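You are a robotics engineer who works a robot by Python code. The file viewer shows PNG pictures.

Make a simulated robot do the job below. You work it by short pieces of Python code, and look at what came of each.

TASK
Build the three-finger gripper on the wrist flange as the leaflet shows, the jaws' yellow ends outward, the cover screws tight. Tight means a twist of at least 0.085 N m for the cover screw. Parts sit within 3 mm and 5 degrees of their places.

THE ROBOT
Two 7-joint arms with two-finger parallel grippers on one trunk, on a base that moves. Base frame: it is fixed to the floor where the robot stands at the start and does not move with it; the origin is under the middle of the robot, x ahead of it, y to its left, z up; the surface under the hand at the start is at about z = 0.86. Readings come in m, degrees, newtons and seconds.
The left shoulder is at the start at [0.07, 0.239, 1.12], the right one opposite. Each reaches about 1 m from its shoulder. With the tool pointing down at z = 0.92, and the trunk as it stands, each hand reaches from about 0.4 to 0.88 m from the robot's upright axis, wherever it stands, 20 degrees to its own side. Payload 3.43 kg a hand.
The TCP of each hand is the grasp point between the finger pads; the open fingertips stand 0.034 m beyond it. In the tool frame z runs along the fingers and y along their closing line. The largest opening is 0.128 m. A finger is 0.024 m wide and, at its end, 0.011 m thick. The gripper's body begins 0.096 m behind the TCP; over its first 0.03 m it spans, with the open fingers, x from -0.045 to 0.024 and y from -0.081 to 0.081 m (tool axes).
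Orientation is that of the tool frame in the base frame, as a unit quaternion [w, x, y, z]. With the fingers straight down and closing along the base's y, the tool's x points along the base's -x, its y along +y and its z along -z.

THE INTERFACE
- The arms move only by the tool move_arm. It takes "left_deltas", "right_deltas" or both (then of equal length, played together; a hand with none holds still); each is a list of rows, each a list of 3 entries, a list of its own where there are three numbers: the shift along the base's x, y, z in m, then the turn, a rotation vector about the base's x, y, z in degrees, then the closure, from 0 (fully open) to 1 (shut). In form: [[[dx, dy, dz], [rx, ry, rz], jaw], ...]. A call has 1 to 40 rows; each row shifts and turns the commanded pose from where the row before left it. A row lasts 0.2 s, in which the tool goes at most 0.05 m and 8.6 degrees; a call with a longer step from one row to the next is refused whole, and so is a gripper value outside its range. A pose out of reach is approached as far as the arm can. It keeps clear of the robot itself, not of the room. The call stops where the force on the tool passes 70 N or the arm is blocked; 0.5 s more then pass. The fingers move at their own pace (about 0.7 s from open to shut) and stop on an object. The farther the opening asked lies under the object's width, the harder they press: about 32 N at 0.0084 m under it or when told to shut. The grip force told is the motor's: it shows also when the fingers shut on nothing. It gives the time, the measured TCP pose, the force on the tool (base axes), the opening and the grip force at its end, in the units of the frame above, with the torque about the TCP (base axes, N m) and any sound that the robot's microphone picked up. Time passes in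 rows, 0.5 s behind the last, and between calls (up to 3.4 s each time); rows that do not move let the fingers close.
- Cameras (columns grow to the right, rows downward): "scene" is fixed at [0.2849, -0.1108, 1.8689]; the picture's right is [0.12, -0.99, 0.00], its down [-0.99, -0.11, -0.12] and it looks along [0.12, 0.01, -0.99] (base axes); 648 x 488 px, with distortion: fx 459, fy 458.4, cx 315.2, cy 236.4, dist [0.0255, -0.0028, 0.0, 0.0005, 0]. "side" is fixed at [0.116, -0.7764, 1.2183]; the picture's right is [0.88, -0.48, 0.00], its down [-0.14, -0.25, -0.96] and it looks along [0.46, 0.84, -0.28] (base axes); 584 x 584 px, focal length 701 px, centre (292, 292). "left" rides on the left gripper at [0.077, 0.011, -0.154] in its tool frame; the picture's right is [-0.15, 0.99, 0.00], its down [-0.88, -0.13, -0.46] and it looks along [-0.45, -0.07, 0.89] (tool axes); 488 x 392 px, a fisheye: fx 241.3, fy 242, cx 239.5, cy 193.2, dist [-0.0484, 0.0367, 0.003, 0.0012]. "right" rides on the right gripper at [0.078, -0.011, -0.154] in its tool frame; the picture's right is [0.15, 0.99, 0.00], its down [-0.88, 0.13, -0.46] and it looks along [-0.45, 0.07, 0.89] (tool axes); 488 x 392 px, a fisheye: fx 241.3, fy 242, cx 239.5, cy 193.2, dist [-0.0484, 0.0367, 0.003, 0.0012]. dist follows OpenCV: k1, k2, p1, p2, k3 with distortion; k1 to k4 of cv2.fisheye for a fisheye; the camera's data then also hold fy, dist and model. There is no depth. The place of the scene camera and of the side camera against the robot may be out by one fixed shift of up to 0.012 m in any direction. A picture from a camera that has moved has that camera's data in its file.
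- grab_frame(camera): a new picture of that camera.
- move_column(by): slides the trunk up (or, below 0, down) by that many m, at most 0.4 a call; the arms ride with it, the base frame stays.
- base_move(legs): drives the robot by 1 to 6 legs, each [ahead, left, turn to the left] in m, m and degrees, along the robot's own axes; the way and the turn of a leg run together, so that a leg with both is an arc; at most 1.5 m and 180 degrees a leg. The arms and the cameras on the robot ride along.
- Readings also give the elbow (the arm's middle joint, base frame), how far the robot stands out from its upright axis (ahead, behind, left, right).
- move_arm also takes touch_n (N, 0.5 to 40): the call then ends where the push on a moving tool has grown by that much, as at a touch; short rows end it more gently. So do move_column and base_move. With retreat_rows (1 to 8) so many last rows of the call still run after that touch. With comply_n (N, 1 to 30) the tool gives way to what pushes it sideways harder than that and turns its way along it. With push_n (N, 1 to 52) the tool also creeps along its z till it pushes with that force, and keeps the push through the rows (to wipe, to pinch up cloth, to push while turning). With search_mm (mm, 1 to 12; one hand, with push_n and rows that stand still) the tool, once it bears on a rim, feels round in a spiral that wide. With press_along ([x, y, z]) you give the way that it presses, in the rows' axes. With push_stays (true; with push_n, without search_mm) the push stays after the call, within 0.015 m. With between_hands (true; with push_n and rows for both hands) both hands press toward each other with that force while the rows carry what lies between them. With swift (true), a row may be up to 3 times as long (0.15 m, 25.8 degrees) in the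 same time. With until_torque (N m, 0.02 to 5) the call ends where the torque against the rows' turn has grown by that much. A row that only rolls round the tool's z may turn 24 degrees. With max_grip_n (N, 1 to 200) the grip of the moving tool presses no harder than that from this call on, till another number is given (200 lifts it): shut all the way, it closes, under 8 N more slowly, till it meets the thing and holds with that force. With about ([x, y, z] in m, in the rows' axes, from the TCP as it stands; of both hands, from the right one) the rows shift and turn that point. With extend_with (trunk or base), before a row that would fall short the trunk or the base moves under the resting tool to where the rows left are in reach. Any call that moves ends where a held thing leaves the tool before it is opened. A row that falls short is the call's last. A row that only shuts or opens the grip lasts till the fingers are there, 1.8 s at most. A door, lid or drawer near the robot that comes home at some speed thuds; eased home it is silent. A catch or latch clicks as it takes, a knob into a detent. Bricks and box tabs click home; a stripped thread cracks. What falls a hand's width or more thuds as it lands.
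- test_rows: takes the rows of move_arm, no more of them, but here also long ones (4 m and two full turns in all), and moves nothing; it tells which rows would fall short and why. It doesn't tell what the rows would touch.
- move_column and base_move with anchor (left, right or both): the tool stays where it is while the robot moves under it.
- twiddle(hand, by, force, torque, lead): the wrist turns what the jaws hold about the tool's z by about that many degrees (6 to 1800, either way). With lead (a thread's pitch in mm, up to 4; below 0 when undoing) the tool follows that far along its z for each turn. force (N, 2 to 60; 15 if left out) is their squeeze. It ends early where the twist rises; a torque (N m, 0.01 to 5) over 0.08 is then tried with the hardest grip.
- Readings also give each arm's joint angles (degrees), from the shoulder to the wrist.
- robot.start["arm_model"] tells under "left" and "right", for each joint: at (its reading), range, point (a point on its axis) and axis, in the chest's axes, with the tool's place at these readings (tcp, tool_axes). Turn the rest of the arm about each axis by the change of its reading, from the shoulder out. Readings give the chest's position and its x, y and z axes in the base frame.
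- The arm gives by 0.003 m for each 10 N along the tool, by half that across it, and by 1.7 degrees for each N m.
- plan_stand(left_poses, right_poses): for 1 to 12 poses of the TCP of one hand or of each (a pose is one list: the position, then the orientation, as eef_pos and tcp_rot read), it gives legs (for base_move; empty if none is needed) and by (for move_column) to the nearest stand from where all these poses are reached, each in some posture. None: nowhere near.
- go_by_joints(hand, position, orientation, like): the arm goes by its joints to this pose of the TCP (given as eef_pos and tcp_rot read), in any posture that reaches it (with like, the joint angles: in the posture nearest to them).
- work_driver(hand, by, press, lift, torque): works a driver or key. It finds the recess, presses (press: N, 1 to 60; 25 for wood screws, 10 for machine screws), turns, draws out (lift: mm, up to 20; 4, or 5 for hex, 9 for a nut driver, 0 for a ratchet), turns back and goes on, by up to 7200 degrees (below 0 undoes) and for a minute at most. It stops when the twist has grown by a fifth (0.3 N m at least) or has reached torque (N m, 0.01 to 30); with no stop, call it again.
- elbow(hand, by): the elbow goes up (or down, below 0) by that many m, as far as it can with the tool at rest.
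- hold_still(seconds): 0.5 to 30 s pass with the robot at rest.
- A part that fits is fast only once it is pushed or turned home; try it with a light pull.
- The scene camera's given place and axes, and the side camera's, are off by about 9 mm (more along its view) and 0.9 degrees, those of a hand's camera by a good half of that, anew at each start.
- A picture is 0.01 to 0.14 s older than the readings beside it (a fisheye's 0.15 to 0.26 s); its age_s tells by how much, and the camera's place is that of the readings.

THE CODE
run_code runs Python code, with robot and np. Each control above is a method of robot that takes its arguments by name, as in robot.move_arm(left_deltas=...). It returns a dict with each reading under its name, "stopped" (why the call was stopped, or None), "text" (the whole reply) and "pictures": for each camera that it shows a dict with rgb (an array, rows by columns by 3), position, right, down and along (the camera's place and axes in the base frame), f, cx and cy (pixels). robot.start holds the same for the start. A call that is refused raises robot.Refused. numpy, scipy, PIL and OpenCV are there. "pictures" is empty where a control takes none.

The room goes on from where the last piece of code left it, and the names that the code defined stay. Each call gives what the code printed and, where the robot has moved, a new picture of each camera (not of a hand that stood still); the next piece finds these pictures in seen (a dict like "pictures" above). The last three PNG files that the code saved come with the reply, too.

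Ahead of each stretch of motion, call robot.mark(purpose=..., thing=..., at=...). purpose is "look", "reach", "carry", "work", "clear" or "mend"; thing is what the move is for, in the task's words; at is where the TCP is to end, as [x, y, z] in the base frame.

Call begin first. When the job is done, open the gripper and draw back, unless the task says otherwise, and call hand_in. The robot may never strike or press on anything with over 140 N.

Request:
begin()

```text
The code runs in /workdir/runs/start0.
time: 0.0
left_eef_pos: [0.5213, 0.029, 1.2001]
left_tcp_rot: [0.0, 0.0, 1.0, 0.0]
left_wrist_force: [0.2, 0.0, 0.0]
left_wrist_torque: [0.0, 0.01, 0.0]
left_opening: 0.1279
left_grasp_force: 0.1
left_joint angles: [113.6, 16.5, -72.1, 90.8, -65.2, 112.5, -96.9]
left_elbow: [0.4519, 0.3319, 1.2934]
right_eef_pos: [0.4491, -0.4005, 1.1126]
right_tcp_rot: [0.0, 0.001, 1.0, 0.0]
right_wrist_force: [0.4, 0.2, 0.1]
right_wrist_torque: [-0.01, 0.0, 0.0]
right_opening: 0.1279
right_grasp_force: 0.0
right_joint angles: [-12.8, 126.5, 25.9, 115.6, -54.0, 82.9, -144.1]
right_elbow: [0.1575, -0.5724, 1.3726]
trunk travel left (down, up): [-0.6, 0.34]
robot x, y, heading: [-0.0014, -0.0005, 0.1]
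stands out: [0.567, 0.299, 0.406, 0.666]
chest position: [0.0043, -0.0012, 1.1186]
chest axes: [[1.0, 0.0, -0.0034], [0.0, 1.0, 0.0014], [0.0034, -0.0014, 1.0]]
at 0 s; pictures: scene, right, left, side
```

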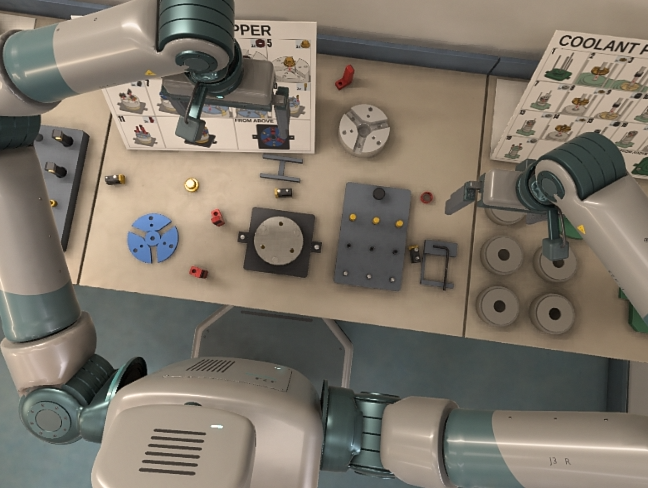

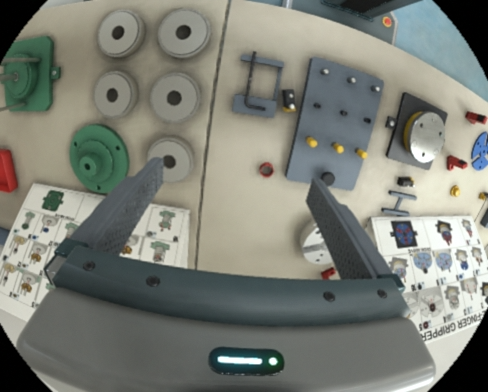

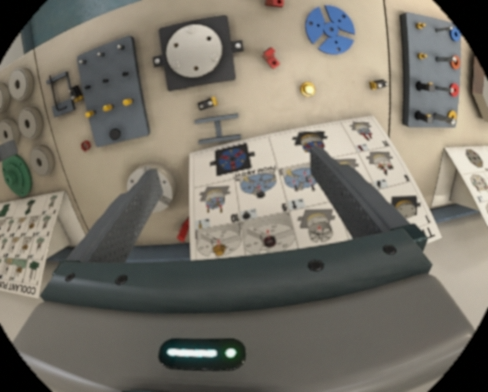

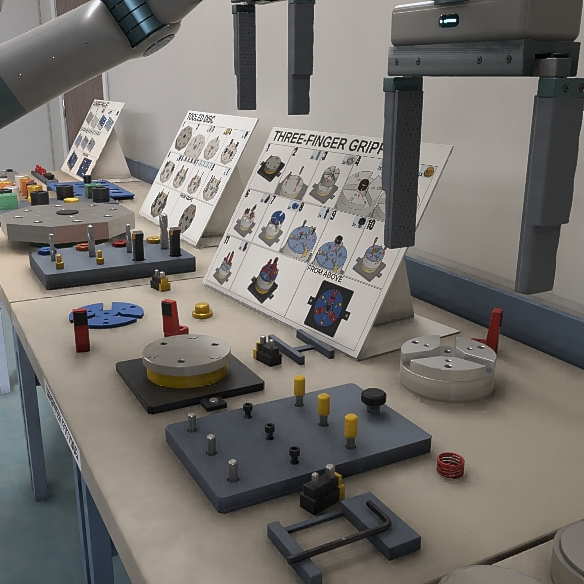

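```python
from PIL import Image
import cv2, json
print(robot.start.keys())
P=robot.start['pictures']
for k,v in P.items():
    print(k,{a:(b if a!='rgb' else b.shape) for a,b in v.items()})
print(robot.start['arm_model'])
def crop(p,box,s,name):
    im=Image.fromarray(p['rgb'] if isinstance(p,dict) else p).crop(box)
    im=im.resize((int(im.width*s),int(im.height*s)),Image.LANCZOS); im.save(name); return im
crop(P['side'],(195,110,465,370),4,'a.png')
crop(P['scene'],(90,10,470,310),3.2,'b.png')
crop(P['left'],(170,100,450,270),4,'c.png')
```

```text
dict_keys(['stopped', 'text', 'time', 'left_eef_pos', 'left_tcp_rot', 'left_wrist_force', 'left_wrist_torque', 'left_opening', 'left_grasp_force', 'left_joint angles', 'left_elbow', 'right_eef_pos', 'right_tcp_rot', 'right_wrist_force', 'right_wrist_torque', 'right_opening', 'right_grasp_force', 'right_joint angles', 'right_elbow', 'trunk travel left (down, up)', 'robot x, y, heading', 'stands out', 'chest position', 'chest axes', 'pictures', 'arm_model'])
scene {'position': array([ 0.2849, -0.1108,  1.8689]), 'right': array([ 0.1155, -0.9933,  0.    ]), 'down': array([-0.9859, -0.1146, -0.122 ]), 'along': array([ 0.1212,  0.0141, -0.9925]), 'f': 459.0, 'cx': 315.2, 'cy': 236.4, 'fy': 458.4, 'dist': array([ 0.0255, -0.0028,  0.    ,  0.0005,  0.    ]), 'model': 'radial', 'age_s': 0.034, 'rgb': (488, 648, 3)}
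right {'position': array([ 0.373 , -0.4111,  1.2667]), 'right': array([-1.458e-01,  9.893e-01,  8.000e-04]), 'down': array([0.8806, 0.1294, 0.4559]), 'along': array([ 0.4509,  0.0672, -0.8901]), 'f': 241.3, 'cx': 239.5, 'cy': 193.2, 'fy': 242.0, 'dist': array([-0.0484,  0.0367,  0.003 ,  0.0012]), 'model': 'fisheye', 'age_s': 0.166, 'rgb': (392, 488, 3)}
left {'position': array([0.4444, 0.0416, 1.3541]), 'right': array([0.1441, 0.9896, 0.0019]), 'down': array([ 0.8809, -0.1292,  0.4553]), 'along': array([ 0.4508, -0.0639, -0.8903]), 'f': 241.3, 'cx': 239.5, 'cy': 193.2, 'fy': 242.0, 'dist': array([-0.0484,  0.0367,  0.003 ,  0.0012]), 'model': 'fisheye', 'age_s': 0.217, 'rgb': (392, 488, 3)}
side {'position': array([ 0.116 , -0.7764,  1.2183]), 'right': array([ 0.8778, -0.479 ,  0.    ]), 'down': array([-0.1354, -0.2482, -0.9592]), 'along': array([ 0.4594,  0.842 , -0.2827]), 'f': 701.0, 'cx': 292.0, 'cy': 292.0, 'age_s': 0.042, 'rgb': (584, 584, 3)}
{'left': {'at': [113.59, 16.49, -72.15, 90.84, -65.23, 112.47, -96.94], 'range': [[-66.0, 170.0], [-23.0, 147.0], [-147.0, 147.0], [2.0, 144.0], [-164.0, 164.0], [-115.0, 115.0], [-172.0, 172.0]], 'point': [[0.0661, 0.1648, 0.0004], [0.0661, 0.241, 0.0003], [0.1789, 0.2775, 0.0499], [0.4461, 0.333, 0.1786], [0.4867, 0.2431, 0.2328], [0.512, 0.0334, 0.3209], [0.5123, 0.0333, 0.266]], 'axis': [[0.0, -1.0, 0.0014], [-0.4034, 0.0012, 0.915], [-0.8774, -0.2844, -0.3864], [0.4636, -0.2951, -0.8355], [-0.1106, 0.9163, -0.385], [0.9925, 0.1224, 0.006], [-0.0063, 0.0022, 1.0]], 'slides': [False, False, False, False, False, False, False], 'tcp': [0.5135, 0.0329, 0.085], 'tool_axes': [[-1.0, -0.0016, -0.0063], [-0.0016, 1.0, -0.0022], [0.0063, -0.0022, -1.0]]}, 'right': {'at': [-12.81, 126.51, 25.93, 115.6, -53.97, 82.92, -144.1], 'range':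 [[-66.0, 170.0], [-23.0, 147.0], [-147.0, 147.0], [2.0, 144.0], [-164.0, 164.0], [-115.0, 115.0], [-172.0, 172.0]], 'point': [[0.0661, -0.1618, 0.0008], [0.0661, -0.2379, 0.0009], [0.0828, -0.3411, 0.0757], [0.1529, -0.5734, 0.2549], [0.2569, -0.5307, 0.2612], [0.441, -0.3976, 0.2339], [0.4414, -0.3976, 0.1789]], 'axis': [[0.0, -1.0, 0.0014], [-0.9759, 0.0003, 0.2184], [0.1299, -0.803, 0.5817], [-0.269, 0.5361, 0.8001], [0.8046, 0.5817, -0.1194], [-0.5864, 0.81, -0.0047], [0.0059, -0.0015, -1.0]], 'slides': [False, False, False, False, False, False, False], 'tcp': [0.4424, -0.3979, -0.0021], 'tool_axes': [[-1.0, -0.0001, -0.0059], [-0.0001, 1.0, -0.0015], [0.0059, -0.0015, -1.0]]}}
at 0 s; pictures: a.png, b.png, c.png
```

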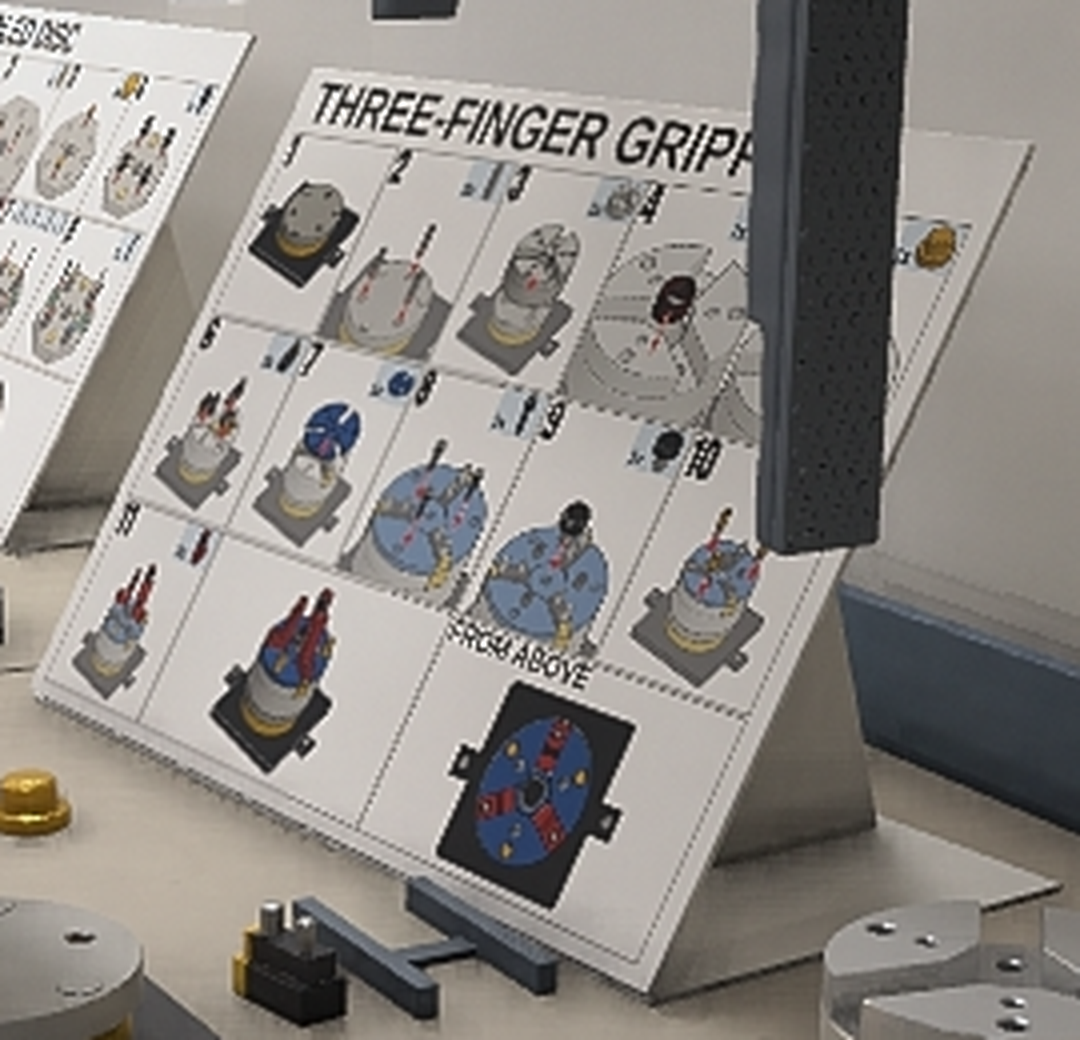

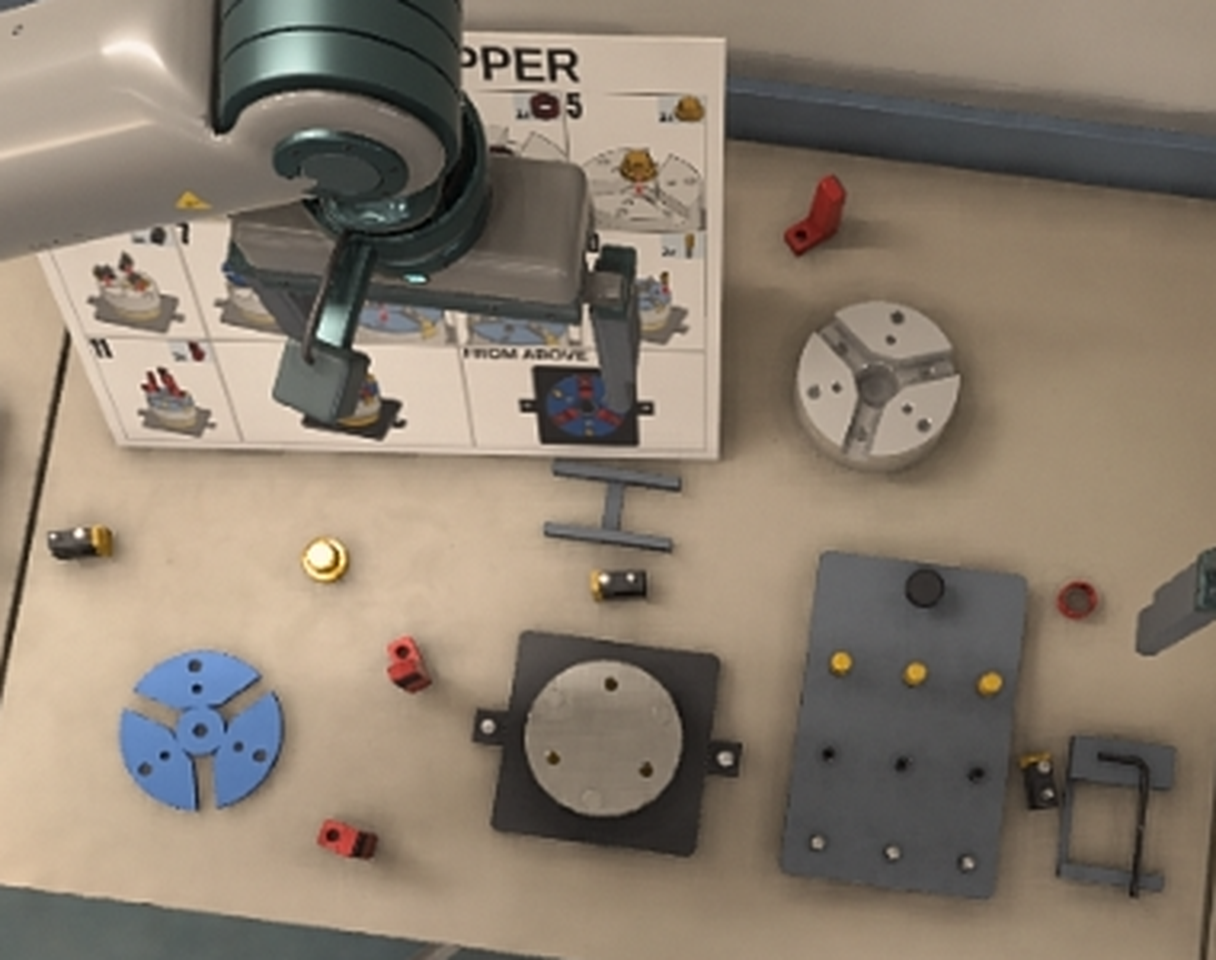

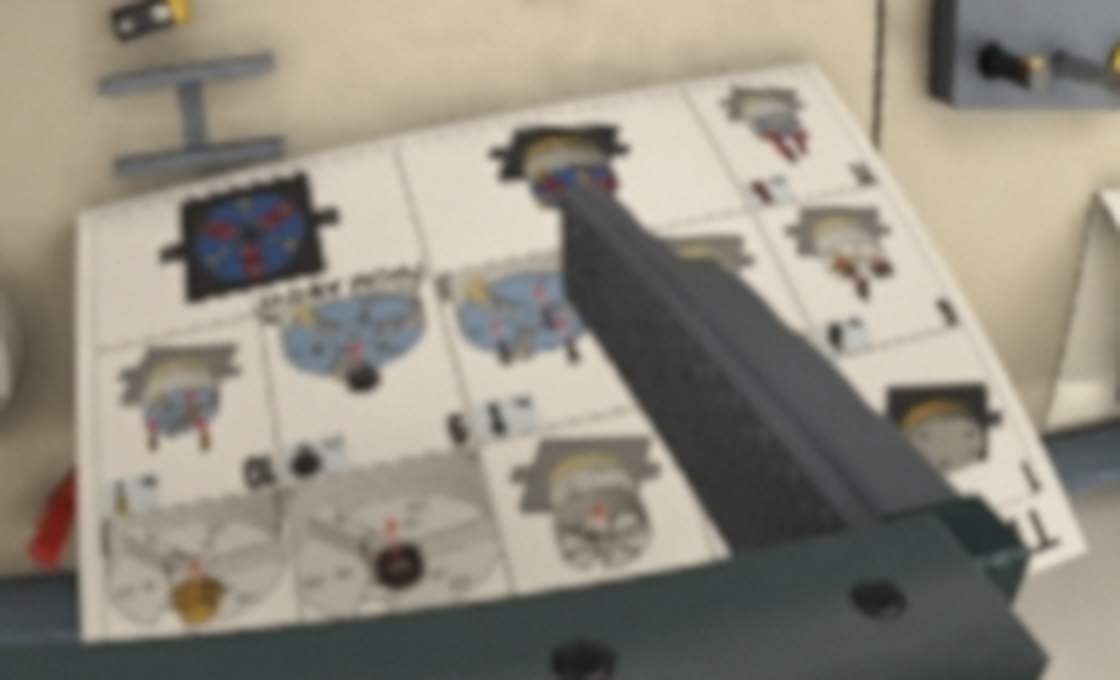

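```python
def avg(cam,n=8):
    fs=[robot.grab_frame(camera=cam) for i in range(n)]
    fs=[f['pictures'][cam] if 'pictures' in f else f for f in fs]
    p=dict(fs[-1]); p['rgb']=np.clip(np.mean([f['rgb'].astype(float) for f in fs],0)+.5,0,255).astype(np.uint8)
    return p
r=robot.grab_frame(camera='side'); print(r.keys(), r['text'])
S0=avg('side',6); C0=avg('scene',6)
src=np.float32([[195+313/4,110+68/4],[195+1033/4,110+143/4],[195+652/4,110+1000/4],[195+33/4,110+697/4]])-0.5
W,H=1500,1150
M=cv2.getPerspectiveTransform(src,np.float32([[0,0],[W,0],[W,H],[0,H]]))
Image.fromarray(cv2.warpPerspective(S0['rgb'],M,(W,H),flags=cv2.INTER_LANCZOS4)).save('a.png')
crop(S0,(50,250,330,440),5,'b.png')
crop(S0,(150,290,520,584),3.6,'c.png')
```

```text
dict_keys(['stopped', 'text', 'taken', 'pictures']) taken
at 0 s; pictures: a.png, b.png, c.png
```

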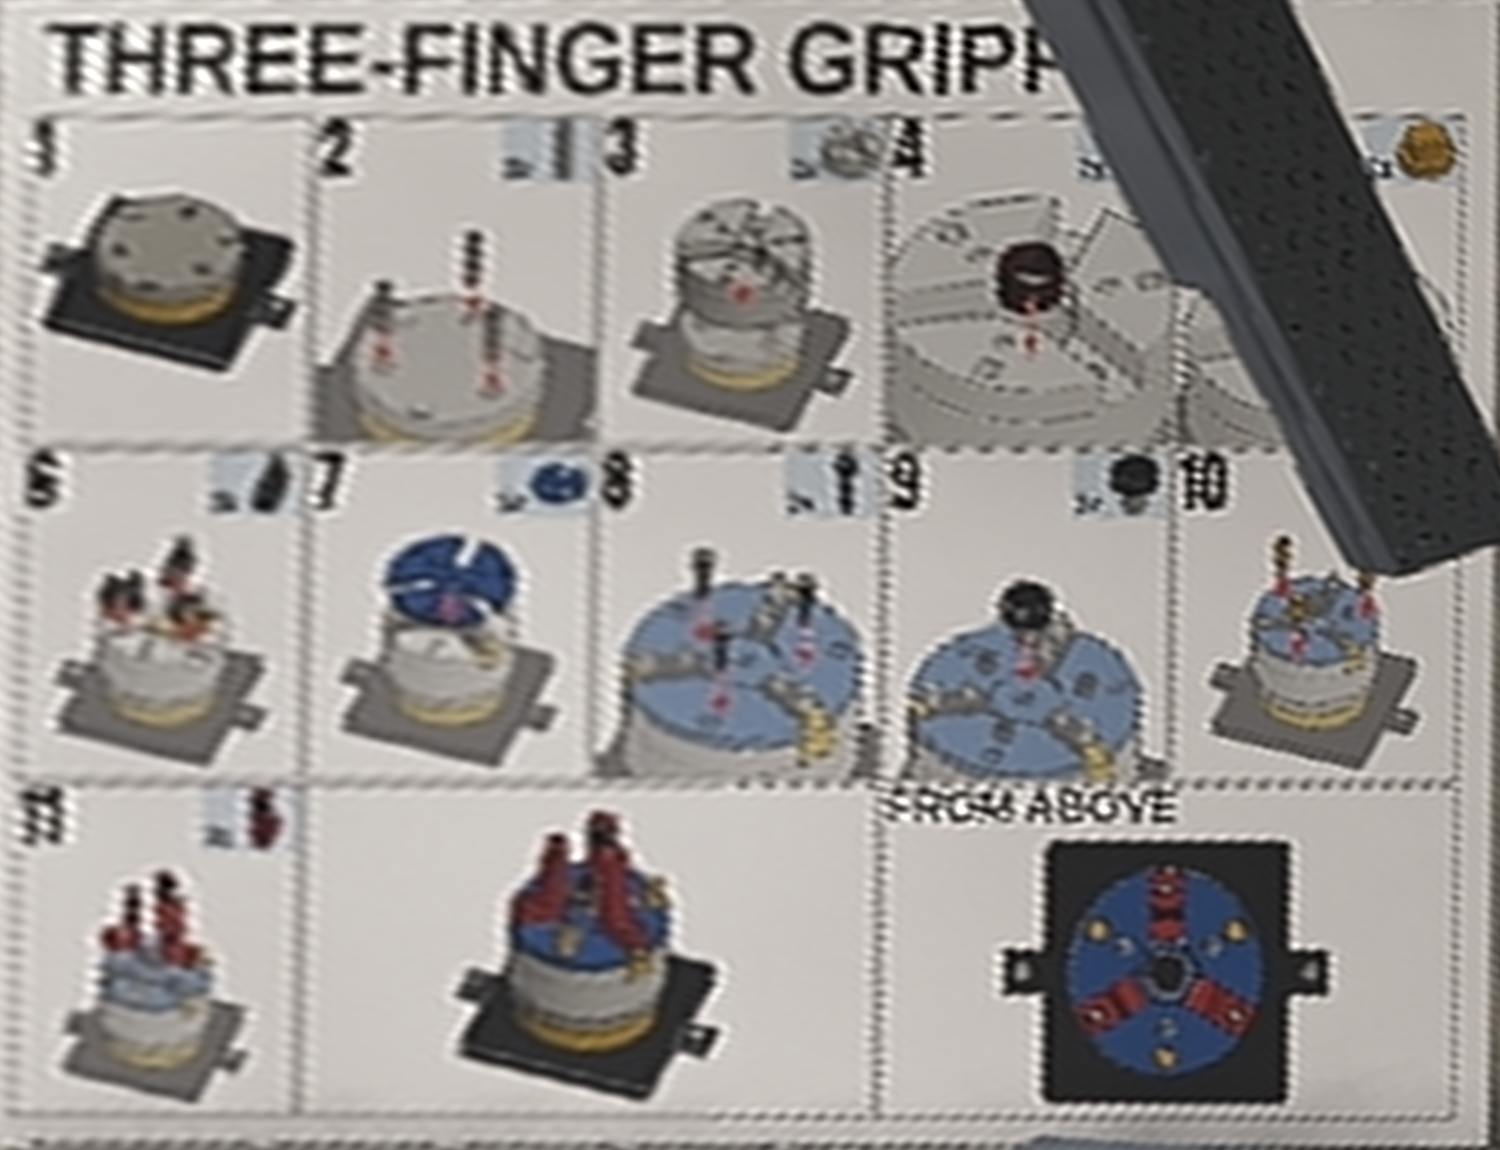

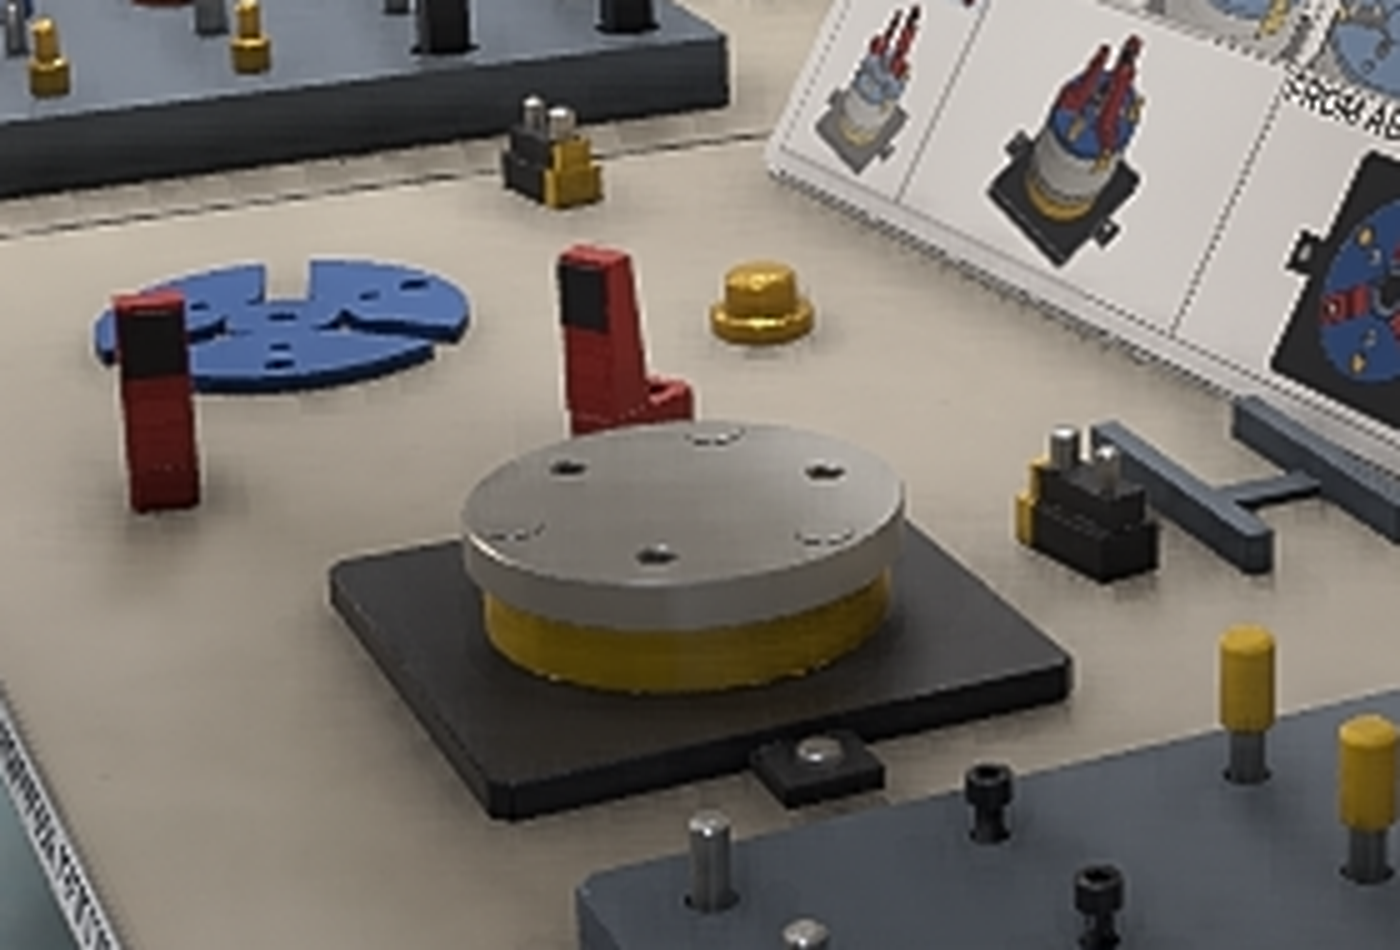

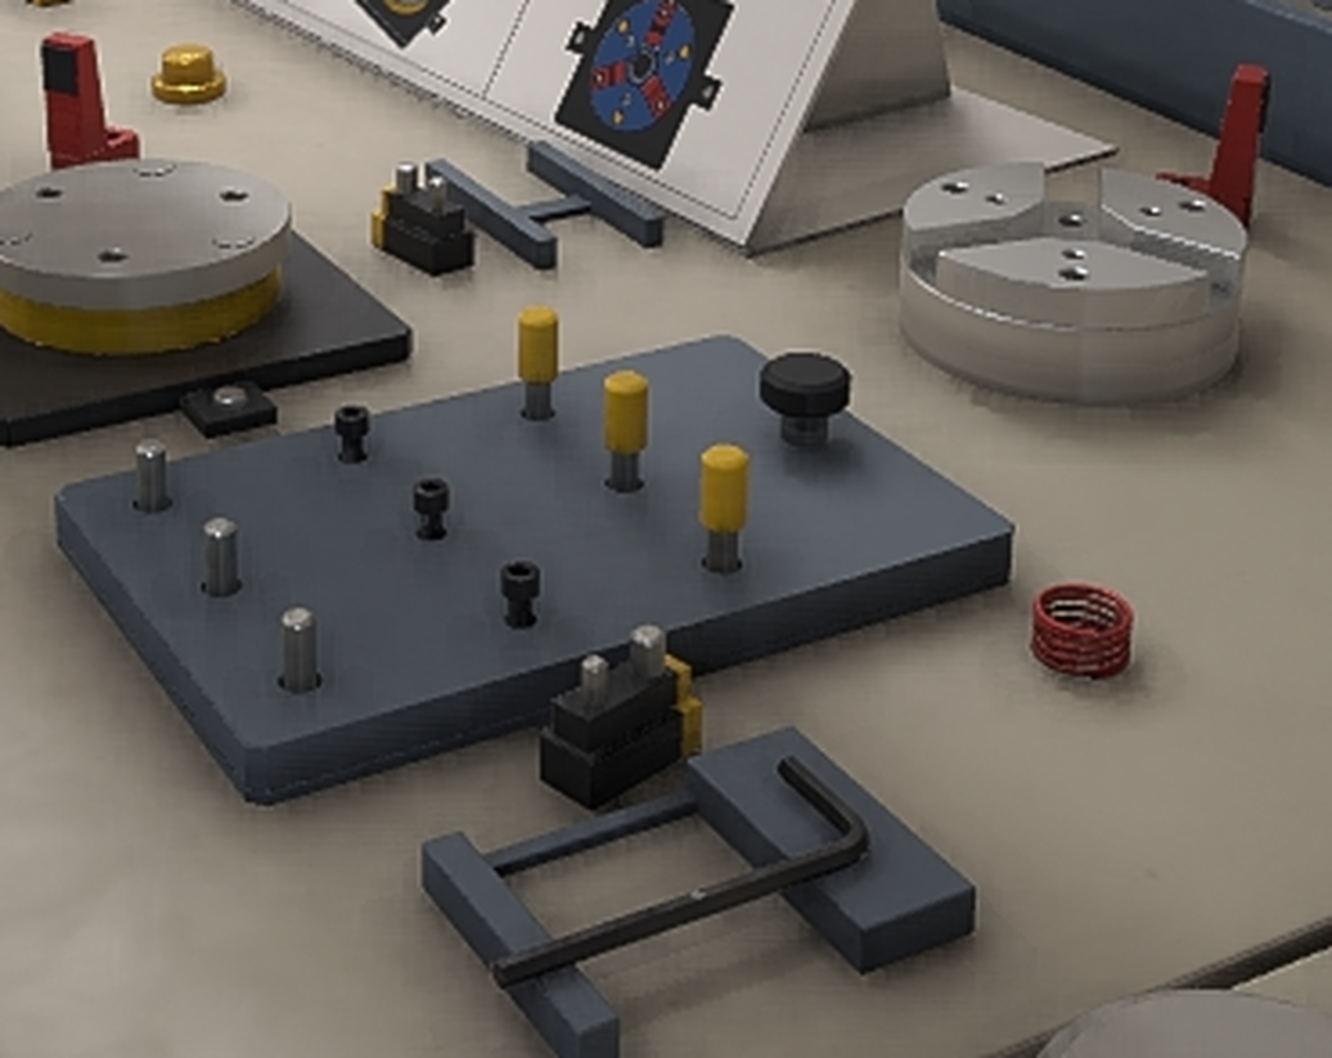

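```python
from scipy.spatial.transform import Rotation as Rot
from scipy.optimize import least_squares
np.set_printoptions(precision=4,suppress=True,linewidth=160)
def camR(p):
    R=np.stack([p['right'],p['down'],p['along']],1)
    u,s,vt=np.linalg.svd(R); return u@vt
def projc(p,Xc):
    Xc=np.atleast_2d(Xc)
    f=p['f']; fy=p.get('fy',f); d=p.get('dist'); m=p.get('model')
    if m=='fisheye':
        r=np.hypot(Xc[:,0],Xc[:,1])+1e-12; th=np.arctan2(r,Xc[:,2])
        td=th*(1+d[0]*th**2+d[1]*th**4+d[2]*th**6+d[3]*th**8)
        x=Xc[:,0]/r*td; y=Xc[:,1]/r*td
    else:
        x=Xc[:,0]/Xc[:,2]; y=Xc[:,1]/Xc[:,2]
        if d is not None:
            r2=x*x+y*y; k=1+d[0]*r2+d[1]*r2**2+d[4]*r2**3
            x,y=x*k+2*d[2]*x*y+d[3]*(r2+2*x*x), y*k+d[2]*(r2+2*y*y)+2*d[3]*x*y
    return np.stack([f*x+p['cx'],fy*y+p['cy']],1)
def proj(p,X):
    X=np.atleast_2d(np.array(X,float))
    return projc(p,(X-p['position'])@camR(p))
def ray(p,uv):
    f=p['f']; fy=p.get('fy',f); d=p.get('dist'); m=p.get('model')
    x=(uv[0]-p['cx'])/f; y=(uv[1]-p['cy'])/fy
    if m=='fisheye':
        td=np.hypot(x,y)+1e-12; th=td
        for i in range(30):
            g=th*(1+d[0]*th**2+d[1]*th**4+d[2]*th**6+d[3]*th**8)-td
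            th-=g/(1+3*d[0]*th**2+5*d[1]*th**4+7*d[2]*th**6+9*d[3]*th**8)
        v=np.array([x/td*np.sin(th),y/td*np.sin(th),np.cos(th)])
    else:
        x0,y0=x,y
        if d is not None:
            for i in range(20):
                r2=x*x+y*y; k=1+d[0]*r2+d[1]*r2**2+d[4]*r2**3
                x,y=(x0-2*d[2]*x*y-d[3]*(r2+2*x*x))/k,(y0-d[2]*(r2+2*y*y)-2*d[3]*x*y)/k
        v=np.array([x,y,1.]); v/=np.linalg.norm(v)
    return camR(p)@v
def onz(p,uv,z):
    v=ray(p,uv); return p['position']+v*(z-p['position'][2])/v[2]
def tri(obs):
    A=np.zeros((3,3));b=np.zeros(3)
    for p,uv in obs:
        v=ray(p,uv); M=np.eye(3)-np.outer(v,v); A+=M; b+=M@p['position']
    X=np.linalg.solve(A,b)
    return X,[proj(p,X)[0]-np.array(uv) for p,uv in obs]
from PIL import ImageDraw
def view(p,box,s,name=None,pts=None,grid=10,gamma=1.0):
    rgb=p['rgb'] if isinstance(p,dict) else p
    if gamma!=1: rgb=(255*(rgb/255.)**gamma).astype(np.uint8)
    im=Image.fromarray(rgb).crop(box); im=im.resize((int(im.width*s),int(im.height*s)),Image.BICUBIC)
    d=ImageDraw.Draw(im)
    if grid:
        for x in range((box[0]//grid+1)*grid,box[2],grid):
            X=(x-box[0]+.5)*s; d.line([X,0,X,8],fill=(0,255,255)); d.text((X+2,8),str(x),fill=(0,255,255))
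        for y in range((box[1]//grid+1)*grid,box[3],grid):
            Y=(y-box[1]+.5)*s; d.line([0,Y,8,Y],fill=(0,255,255)); d.text((10,Y-5),str(y),fill=(0,255,255))
    if pts is not None:
        for u,v in pts:
            X=(u-box[0]+.5)*s;Y=(v-box[1]+.5)*s
            d.ellipse([X-1.5,Y-1.5,X+1.5,Y+1.5],fill=(0,255,0))
    if name: im.save(name)
    return im
def unz(box,s,xy): return (box[0]+xy[0]/s-.5, box[1]+xy[1]/s-.5)
sc=lambda x,y: unz((90,10),3.2,(x,y))
sb=lambda x,y: unz((50,250),5,(x,y))
sd=lambda x,y: unz((150,290),3.6,(x,y))
pairs={'fh_far':(sc(611,684),sb(825,470)),'fh_L':(sc(553,758),sb(567,467)),'fh_R':(sc(646,769),sb(655,554)),
'dow1':(sc(818,843),sd(151,446)),'dow2':(sc(893,852),sd(220,526)),'dow3':(sc(967,862),sd(298,616)),
'scr1':(sc(828,753),sd(351,411)),'scr2':(sc(902,764),sd(430,486)),'scr3':(sc(977,774),sd(520,568)),
'y1':(sc(841,662),sd(538,313)),'y2':(sc(916,673),sd(626,379)),'y3':(sc(990,683),sd(724,454)),
'knob':(sc(925,587),sd(805,370)),'spring':(sc(1078,599),sd(1082,605)),'piston':(sc(324,555),sb(761,273)),
'cover':(sc(200,730),sb(282,316)),'bh_far':(sc(897,317),sd(1191,205)),'bh_L':(sc(813,392),sd(954,187)),'bh_R':(sc(924,425),sd(1073,273)),
'tabR':(sc(725,758),sb(819,750))}
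for k,(a,b) in pairs.items():
    X,e=tri([(C0,a),(S0,b)]); print(k,X,np.round(e,1).ravel())
view(C0,(235,150,465,300),6,'a.png'); view(C0,(95,160,245,290),8,'b.png'); view(C0,(320,55,410,165),10,'c.png')
```

```text
fh_far [ 0.4202 -0.0212  0.9141] [-0.1  0.2  0.5 -0.1]
fh_L [0.3662 0.0106 0.9142] [-0.3  0.7  1.4 -0.2]
fh_R [ 0.3664 -0.0506  0.9128] [-0.3  0.6  1.2 -0.2]
dow1 [ 0.3332 -0.1684  0.9038] [ 0. -0. -0.  0.]
dow2 [ 0.3333 -0.218   0.9023] [ 0.  -0.1 -0.2  0. ]
dow3 [ 0.333  -0.2672  0.9007] [ 0.2 -0.3 -0.8  0.1]
scr1 [ 0.3937 -0.1689  0.9008] [ 0.1 -0.2 -0.4  0.1]
scr2 [ 0.3931 -0.2188  0.8993] [ 0.3 -0.5 -1.3  0.2]
scr3 [ 0.3928 -0.2691  0.8987] [ 0.4 -0.8 -2.   0.4]
y1 [ 0.4534 -0.1703  0.9194] [ 0.4 -0.7 -1.5  0.3]
y2 [ 0.4527 -0.2204  0.9182] [ 0.6 -1.  -2.4  0.5]
y3 [ 0.4525 -0.2697  0.9164] [ 0.8 -1.2 -3.2  0.7]
knob [ 0.5129 -0.2218  0.9082] [ 0.7 -1.  -2.4  0.6]
spring [ 0.5239 -0.3303  0.8823] [ 1.2 -1.5 -4.2  1. ]
piston [0.4857 0.1837 0.8988] [-0.5  1.   1.5 -0.2]
cover [0.358  0.2528 0.8852] [-0.7  1.7  2.6 -0.2]
bh_far [ 0.6958 -0.1844  0.9133] [ 1.  -1.2 -2.7  0.8]
bh_L [ 0.6364 -0.1331  0.9139] [ 0.8 -1.1 -2.2  0.6]
bh_R [ 0.6228 -0.21    0.9125] [ 0.9 -1.2 -2.7  0.7]
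tabR [ 0.384  -0.1011  0.8799] [-0.   0.1  0.2 -0. ]
at 0 s; pictures: a.png, b.png, c.png
```

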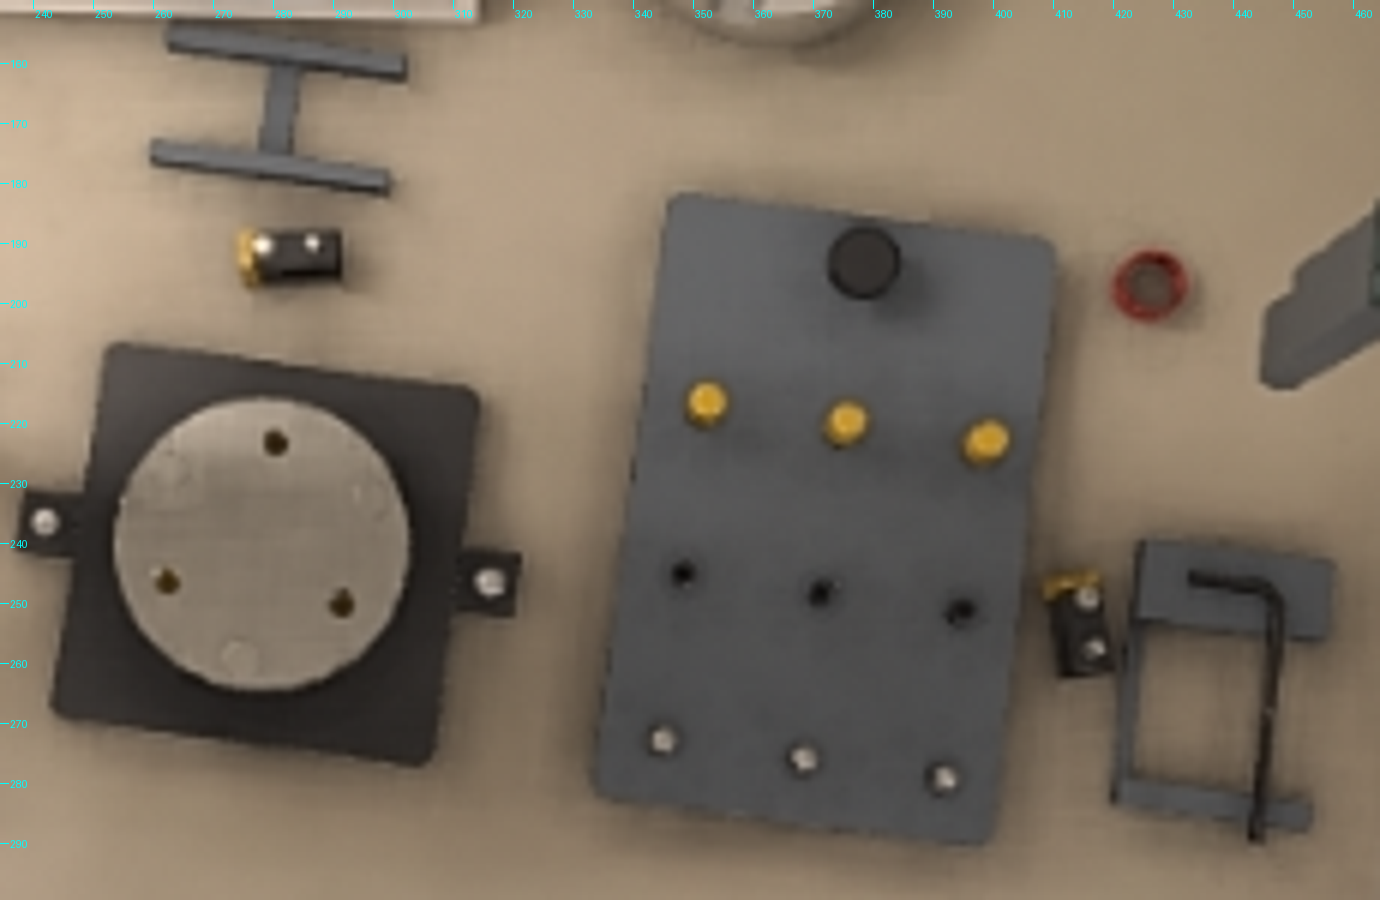

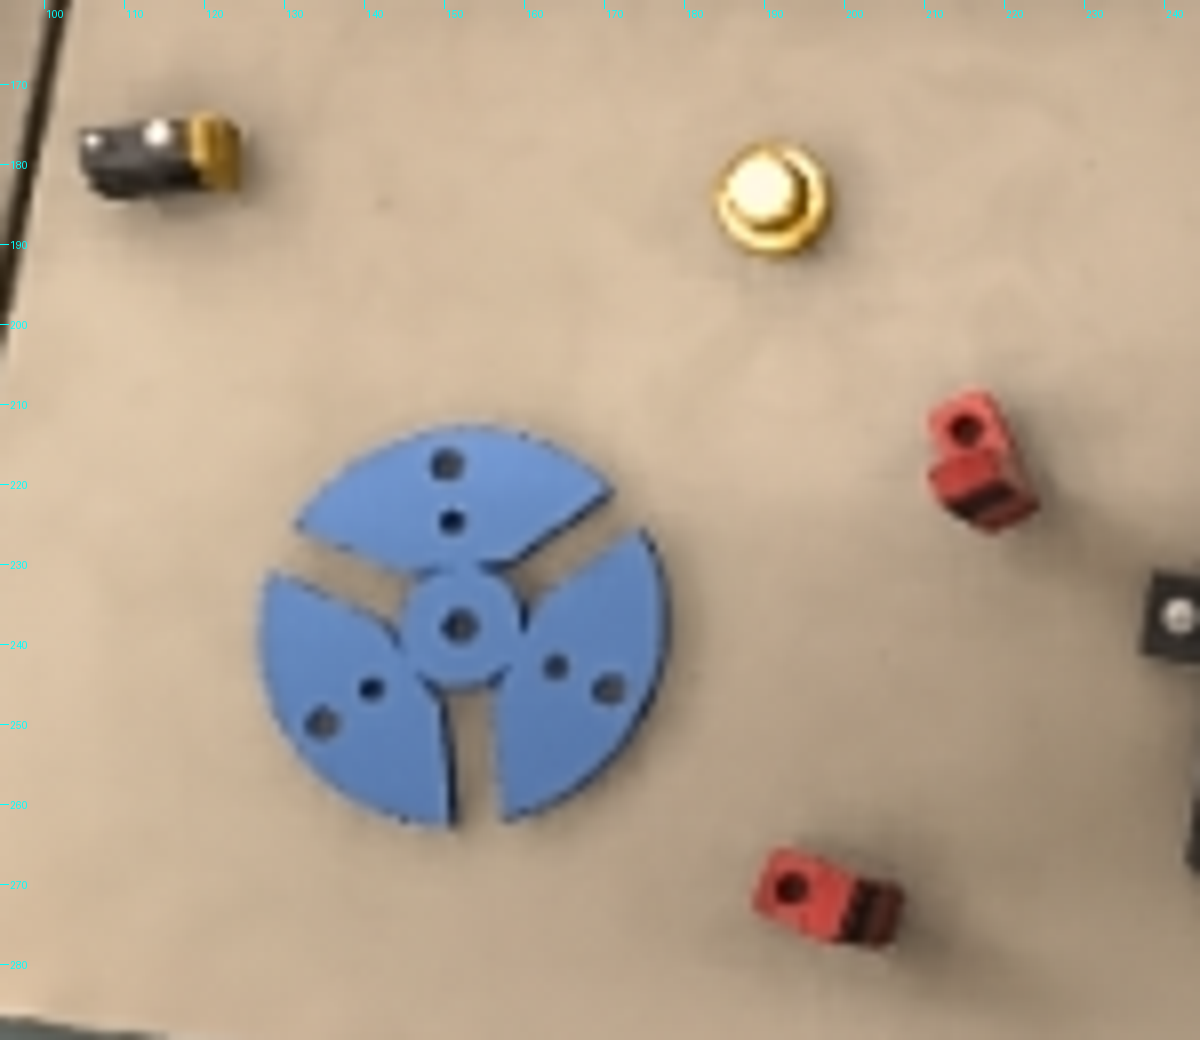

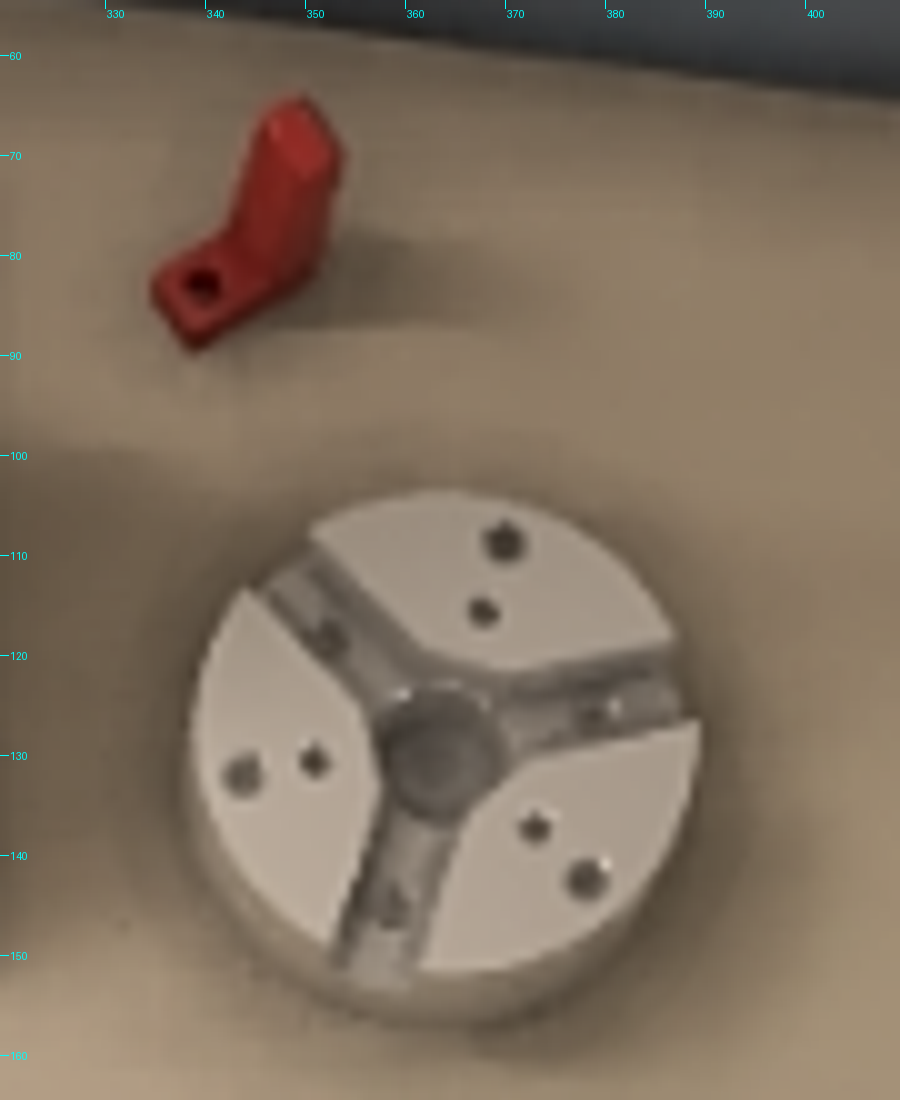

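```python
R0=avg('right',6); L0=avg('left',6)
Xs={k:tri([(C0,a),(S0,b)])[0] for k,(a,b) in pairs.items()}
view(R0,(225,40,488,290),5,'a.png',pts=proj(R0,list(Xs.values())))
view(L0,(40,0,400,220),4,'b.png',pts=proj(L0,list(Xs.values())))
```

```text
at 0 s; pictures: a.png, b.png
```

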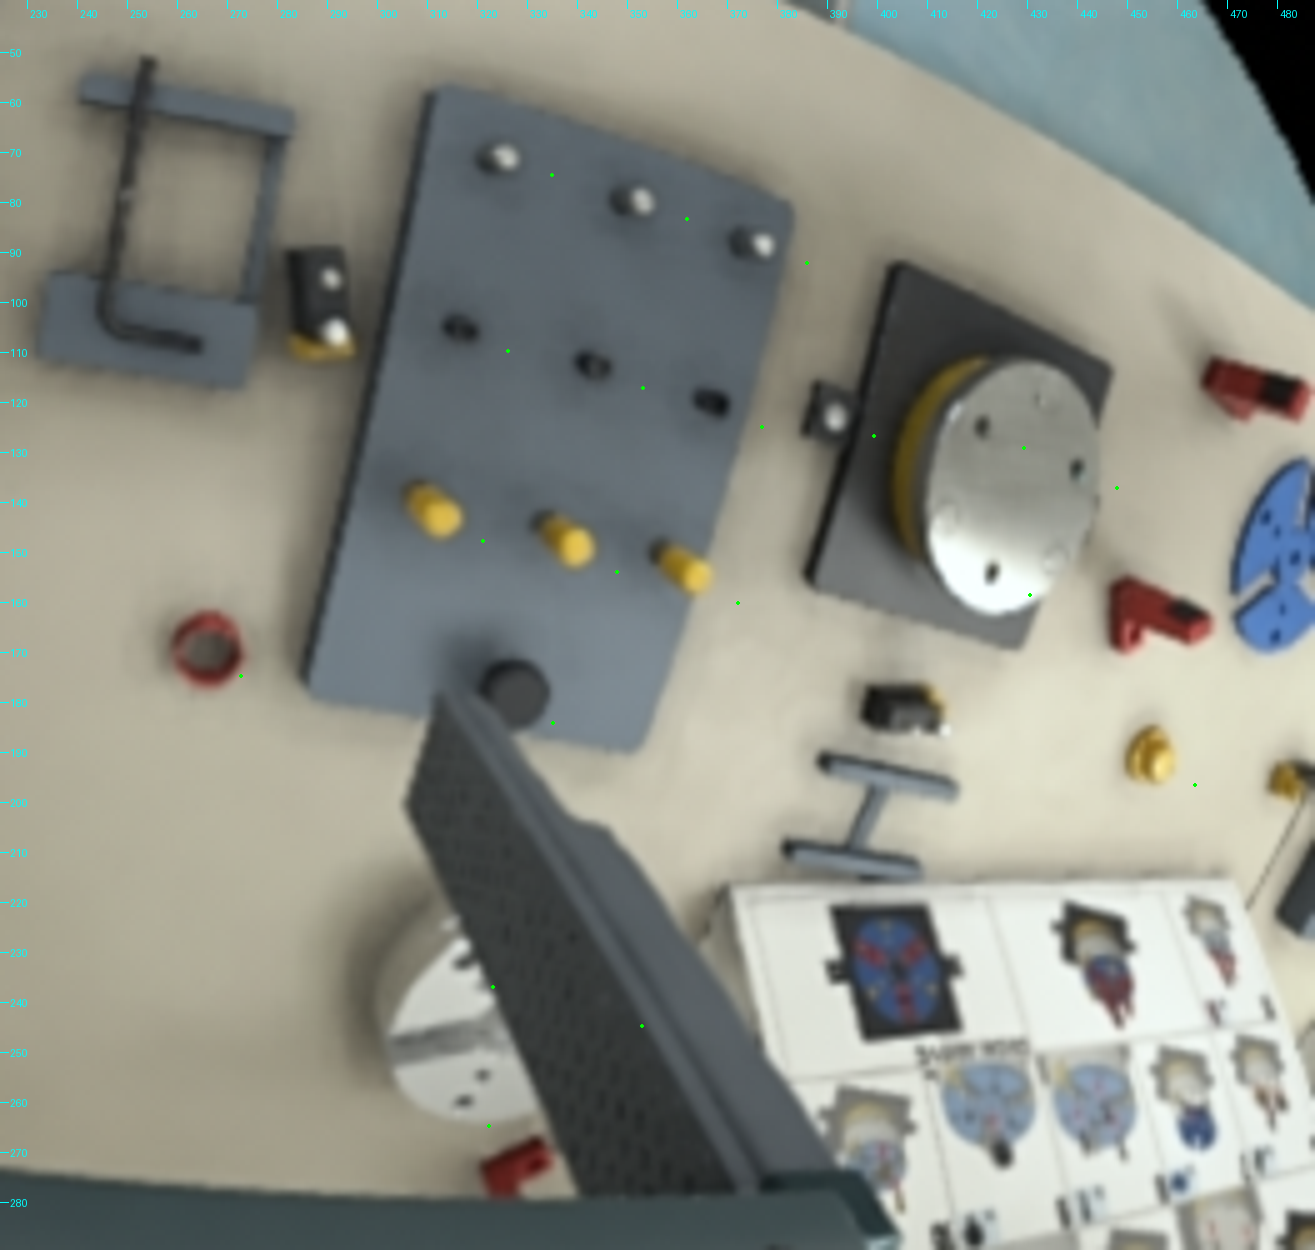

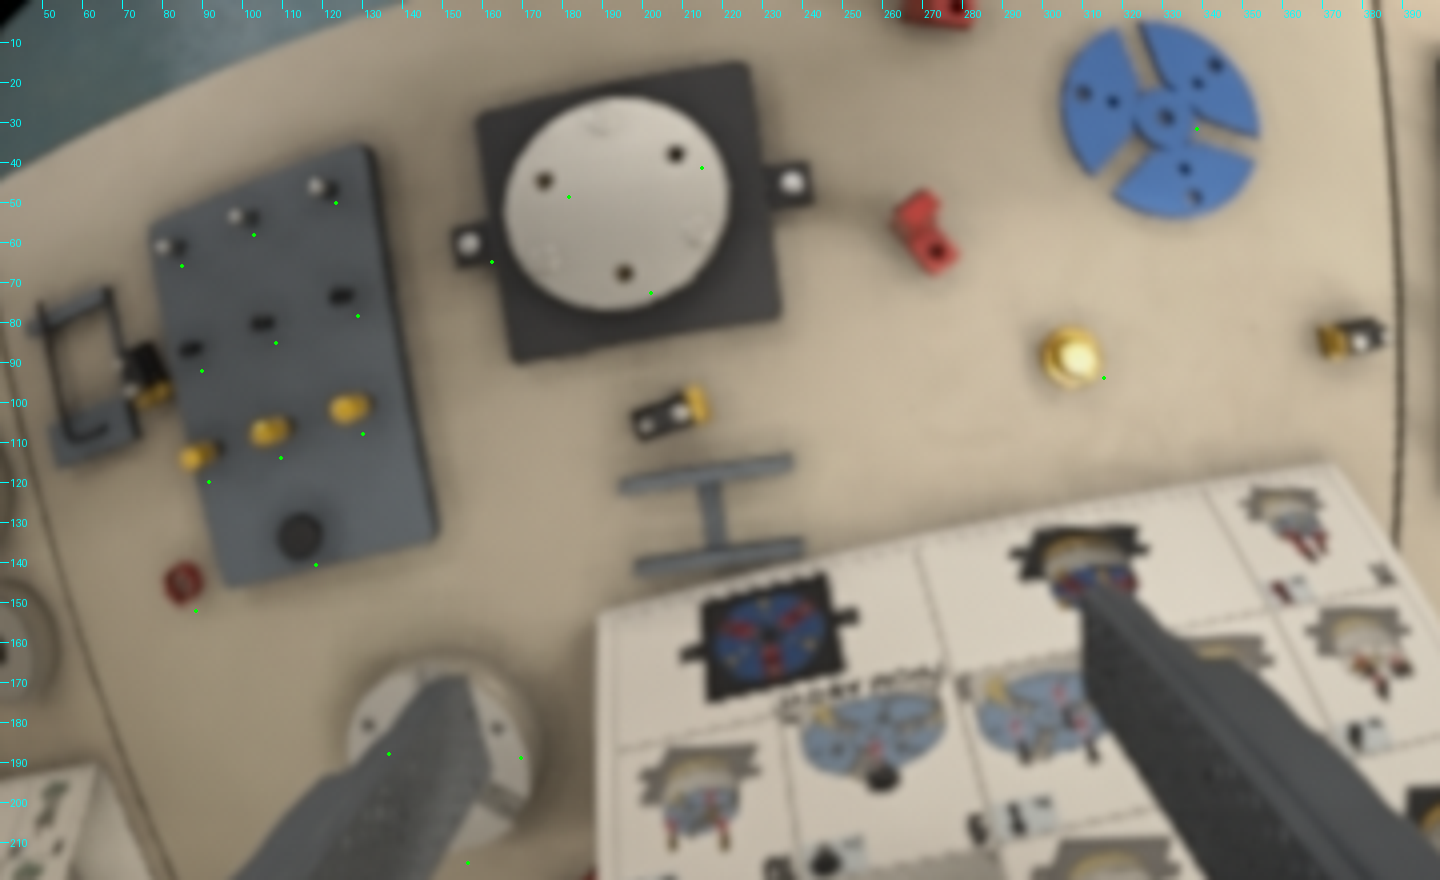

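```python
st=robot.start
def qR(q): return Rot.from_quat([q[1],q[2],q[3],q[0]]).as_matrix()
def pose(r,h): return np.array(r[h+'_eef_pos'],float), qR(r[h+'_tcp_rot'])
def tips(r,h,z=0.034):
    p,R=pose(r,h); o=r[h+'_opening']/2
    return np.array([p+R@np.array([sx*0.012,sy*(o+t),z]) for sy in(-1,1) for t in (0,0.011) for sx in(-1,1)])
print(st['left_eef_pos'],st['left_tcp_rot'],st['right_tcp_rot'])
ims=[view(S0,(370,200,584,310),6,None,pts=proj(S0,tips(st,'right'))), view(S0,(220,60,330,130),10,None,pts=proj(S0,tips(st,'left')))]
def stack(ims,name,horiz=False):
    if horiz:
        o=Image.new('RGB',(sum(i.width for i in ims),max(i.height for i in ims))); x=0
        for i in ims: o.paste(i,(x,0)); x+=i.width
    else:
        o=Image.new('RGB',(max(i.width for i in ims),sum(i.height for i in ims))); y=0
        for i in ims: o.paste(i,(0,y)); y+=i.height
    if name: o.save(name)
    return o
stack(ims,'a.png')
stack([view(R0,(120,140,200,220),8,None,pts=proj(R0,tips(st,'right')),gamma=.7),view(R0,(285,160,365,240),8,None,pts=proj(R0,tips(st,'right')),gamma=.7)],'b.png',True)
stack([view(L0,(110,150,190,230),8,None,pts=proj(L0,tips(st,'left')),gamma=.7),view(L0,(285,130,365,210),8,None,pts=proj(L0,tips(st,'left')),gamma=.7)],'c.png',True)
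for h,p in (('left',L0),('right',R0)):
    t,R=pose(st,h); print(R.T@(p['position']-t), (R.T@camR(p)).T)
```

```text
[0.5213, 0.029, 1.2001] [0.0, 0.0, 1.0, 0.0] [0.0, 0.001, 1.0, 0.0]
[ 0.0769  0.0126 -0.154 ] [[-0.1441  0.9896 -0.0019]
 [-0.8809 -0.1292 -0.4553]
 [-0.4508 -0.0639  0.8903]]
[ 0.0761 -0.0108 -0.1541] [[ 0.1478  0.989  -0.0008]
 [-0.8803  0.1312 -0.4559]
 [-0.4508  0.0681  0.89  ]]
at 0 s; pictures: a.png, b.png, c.png
```

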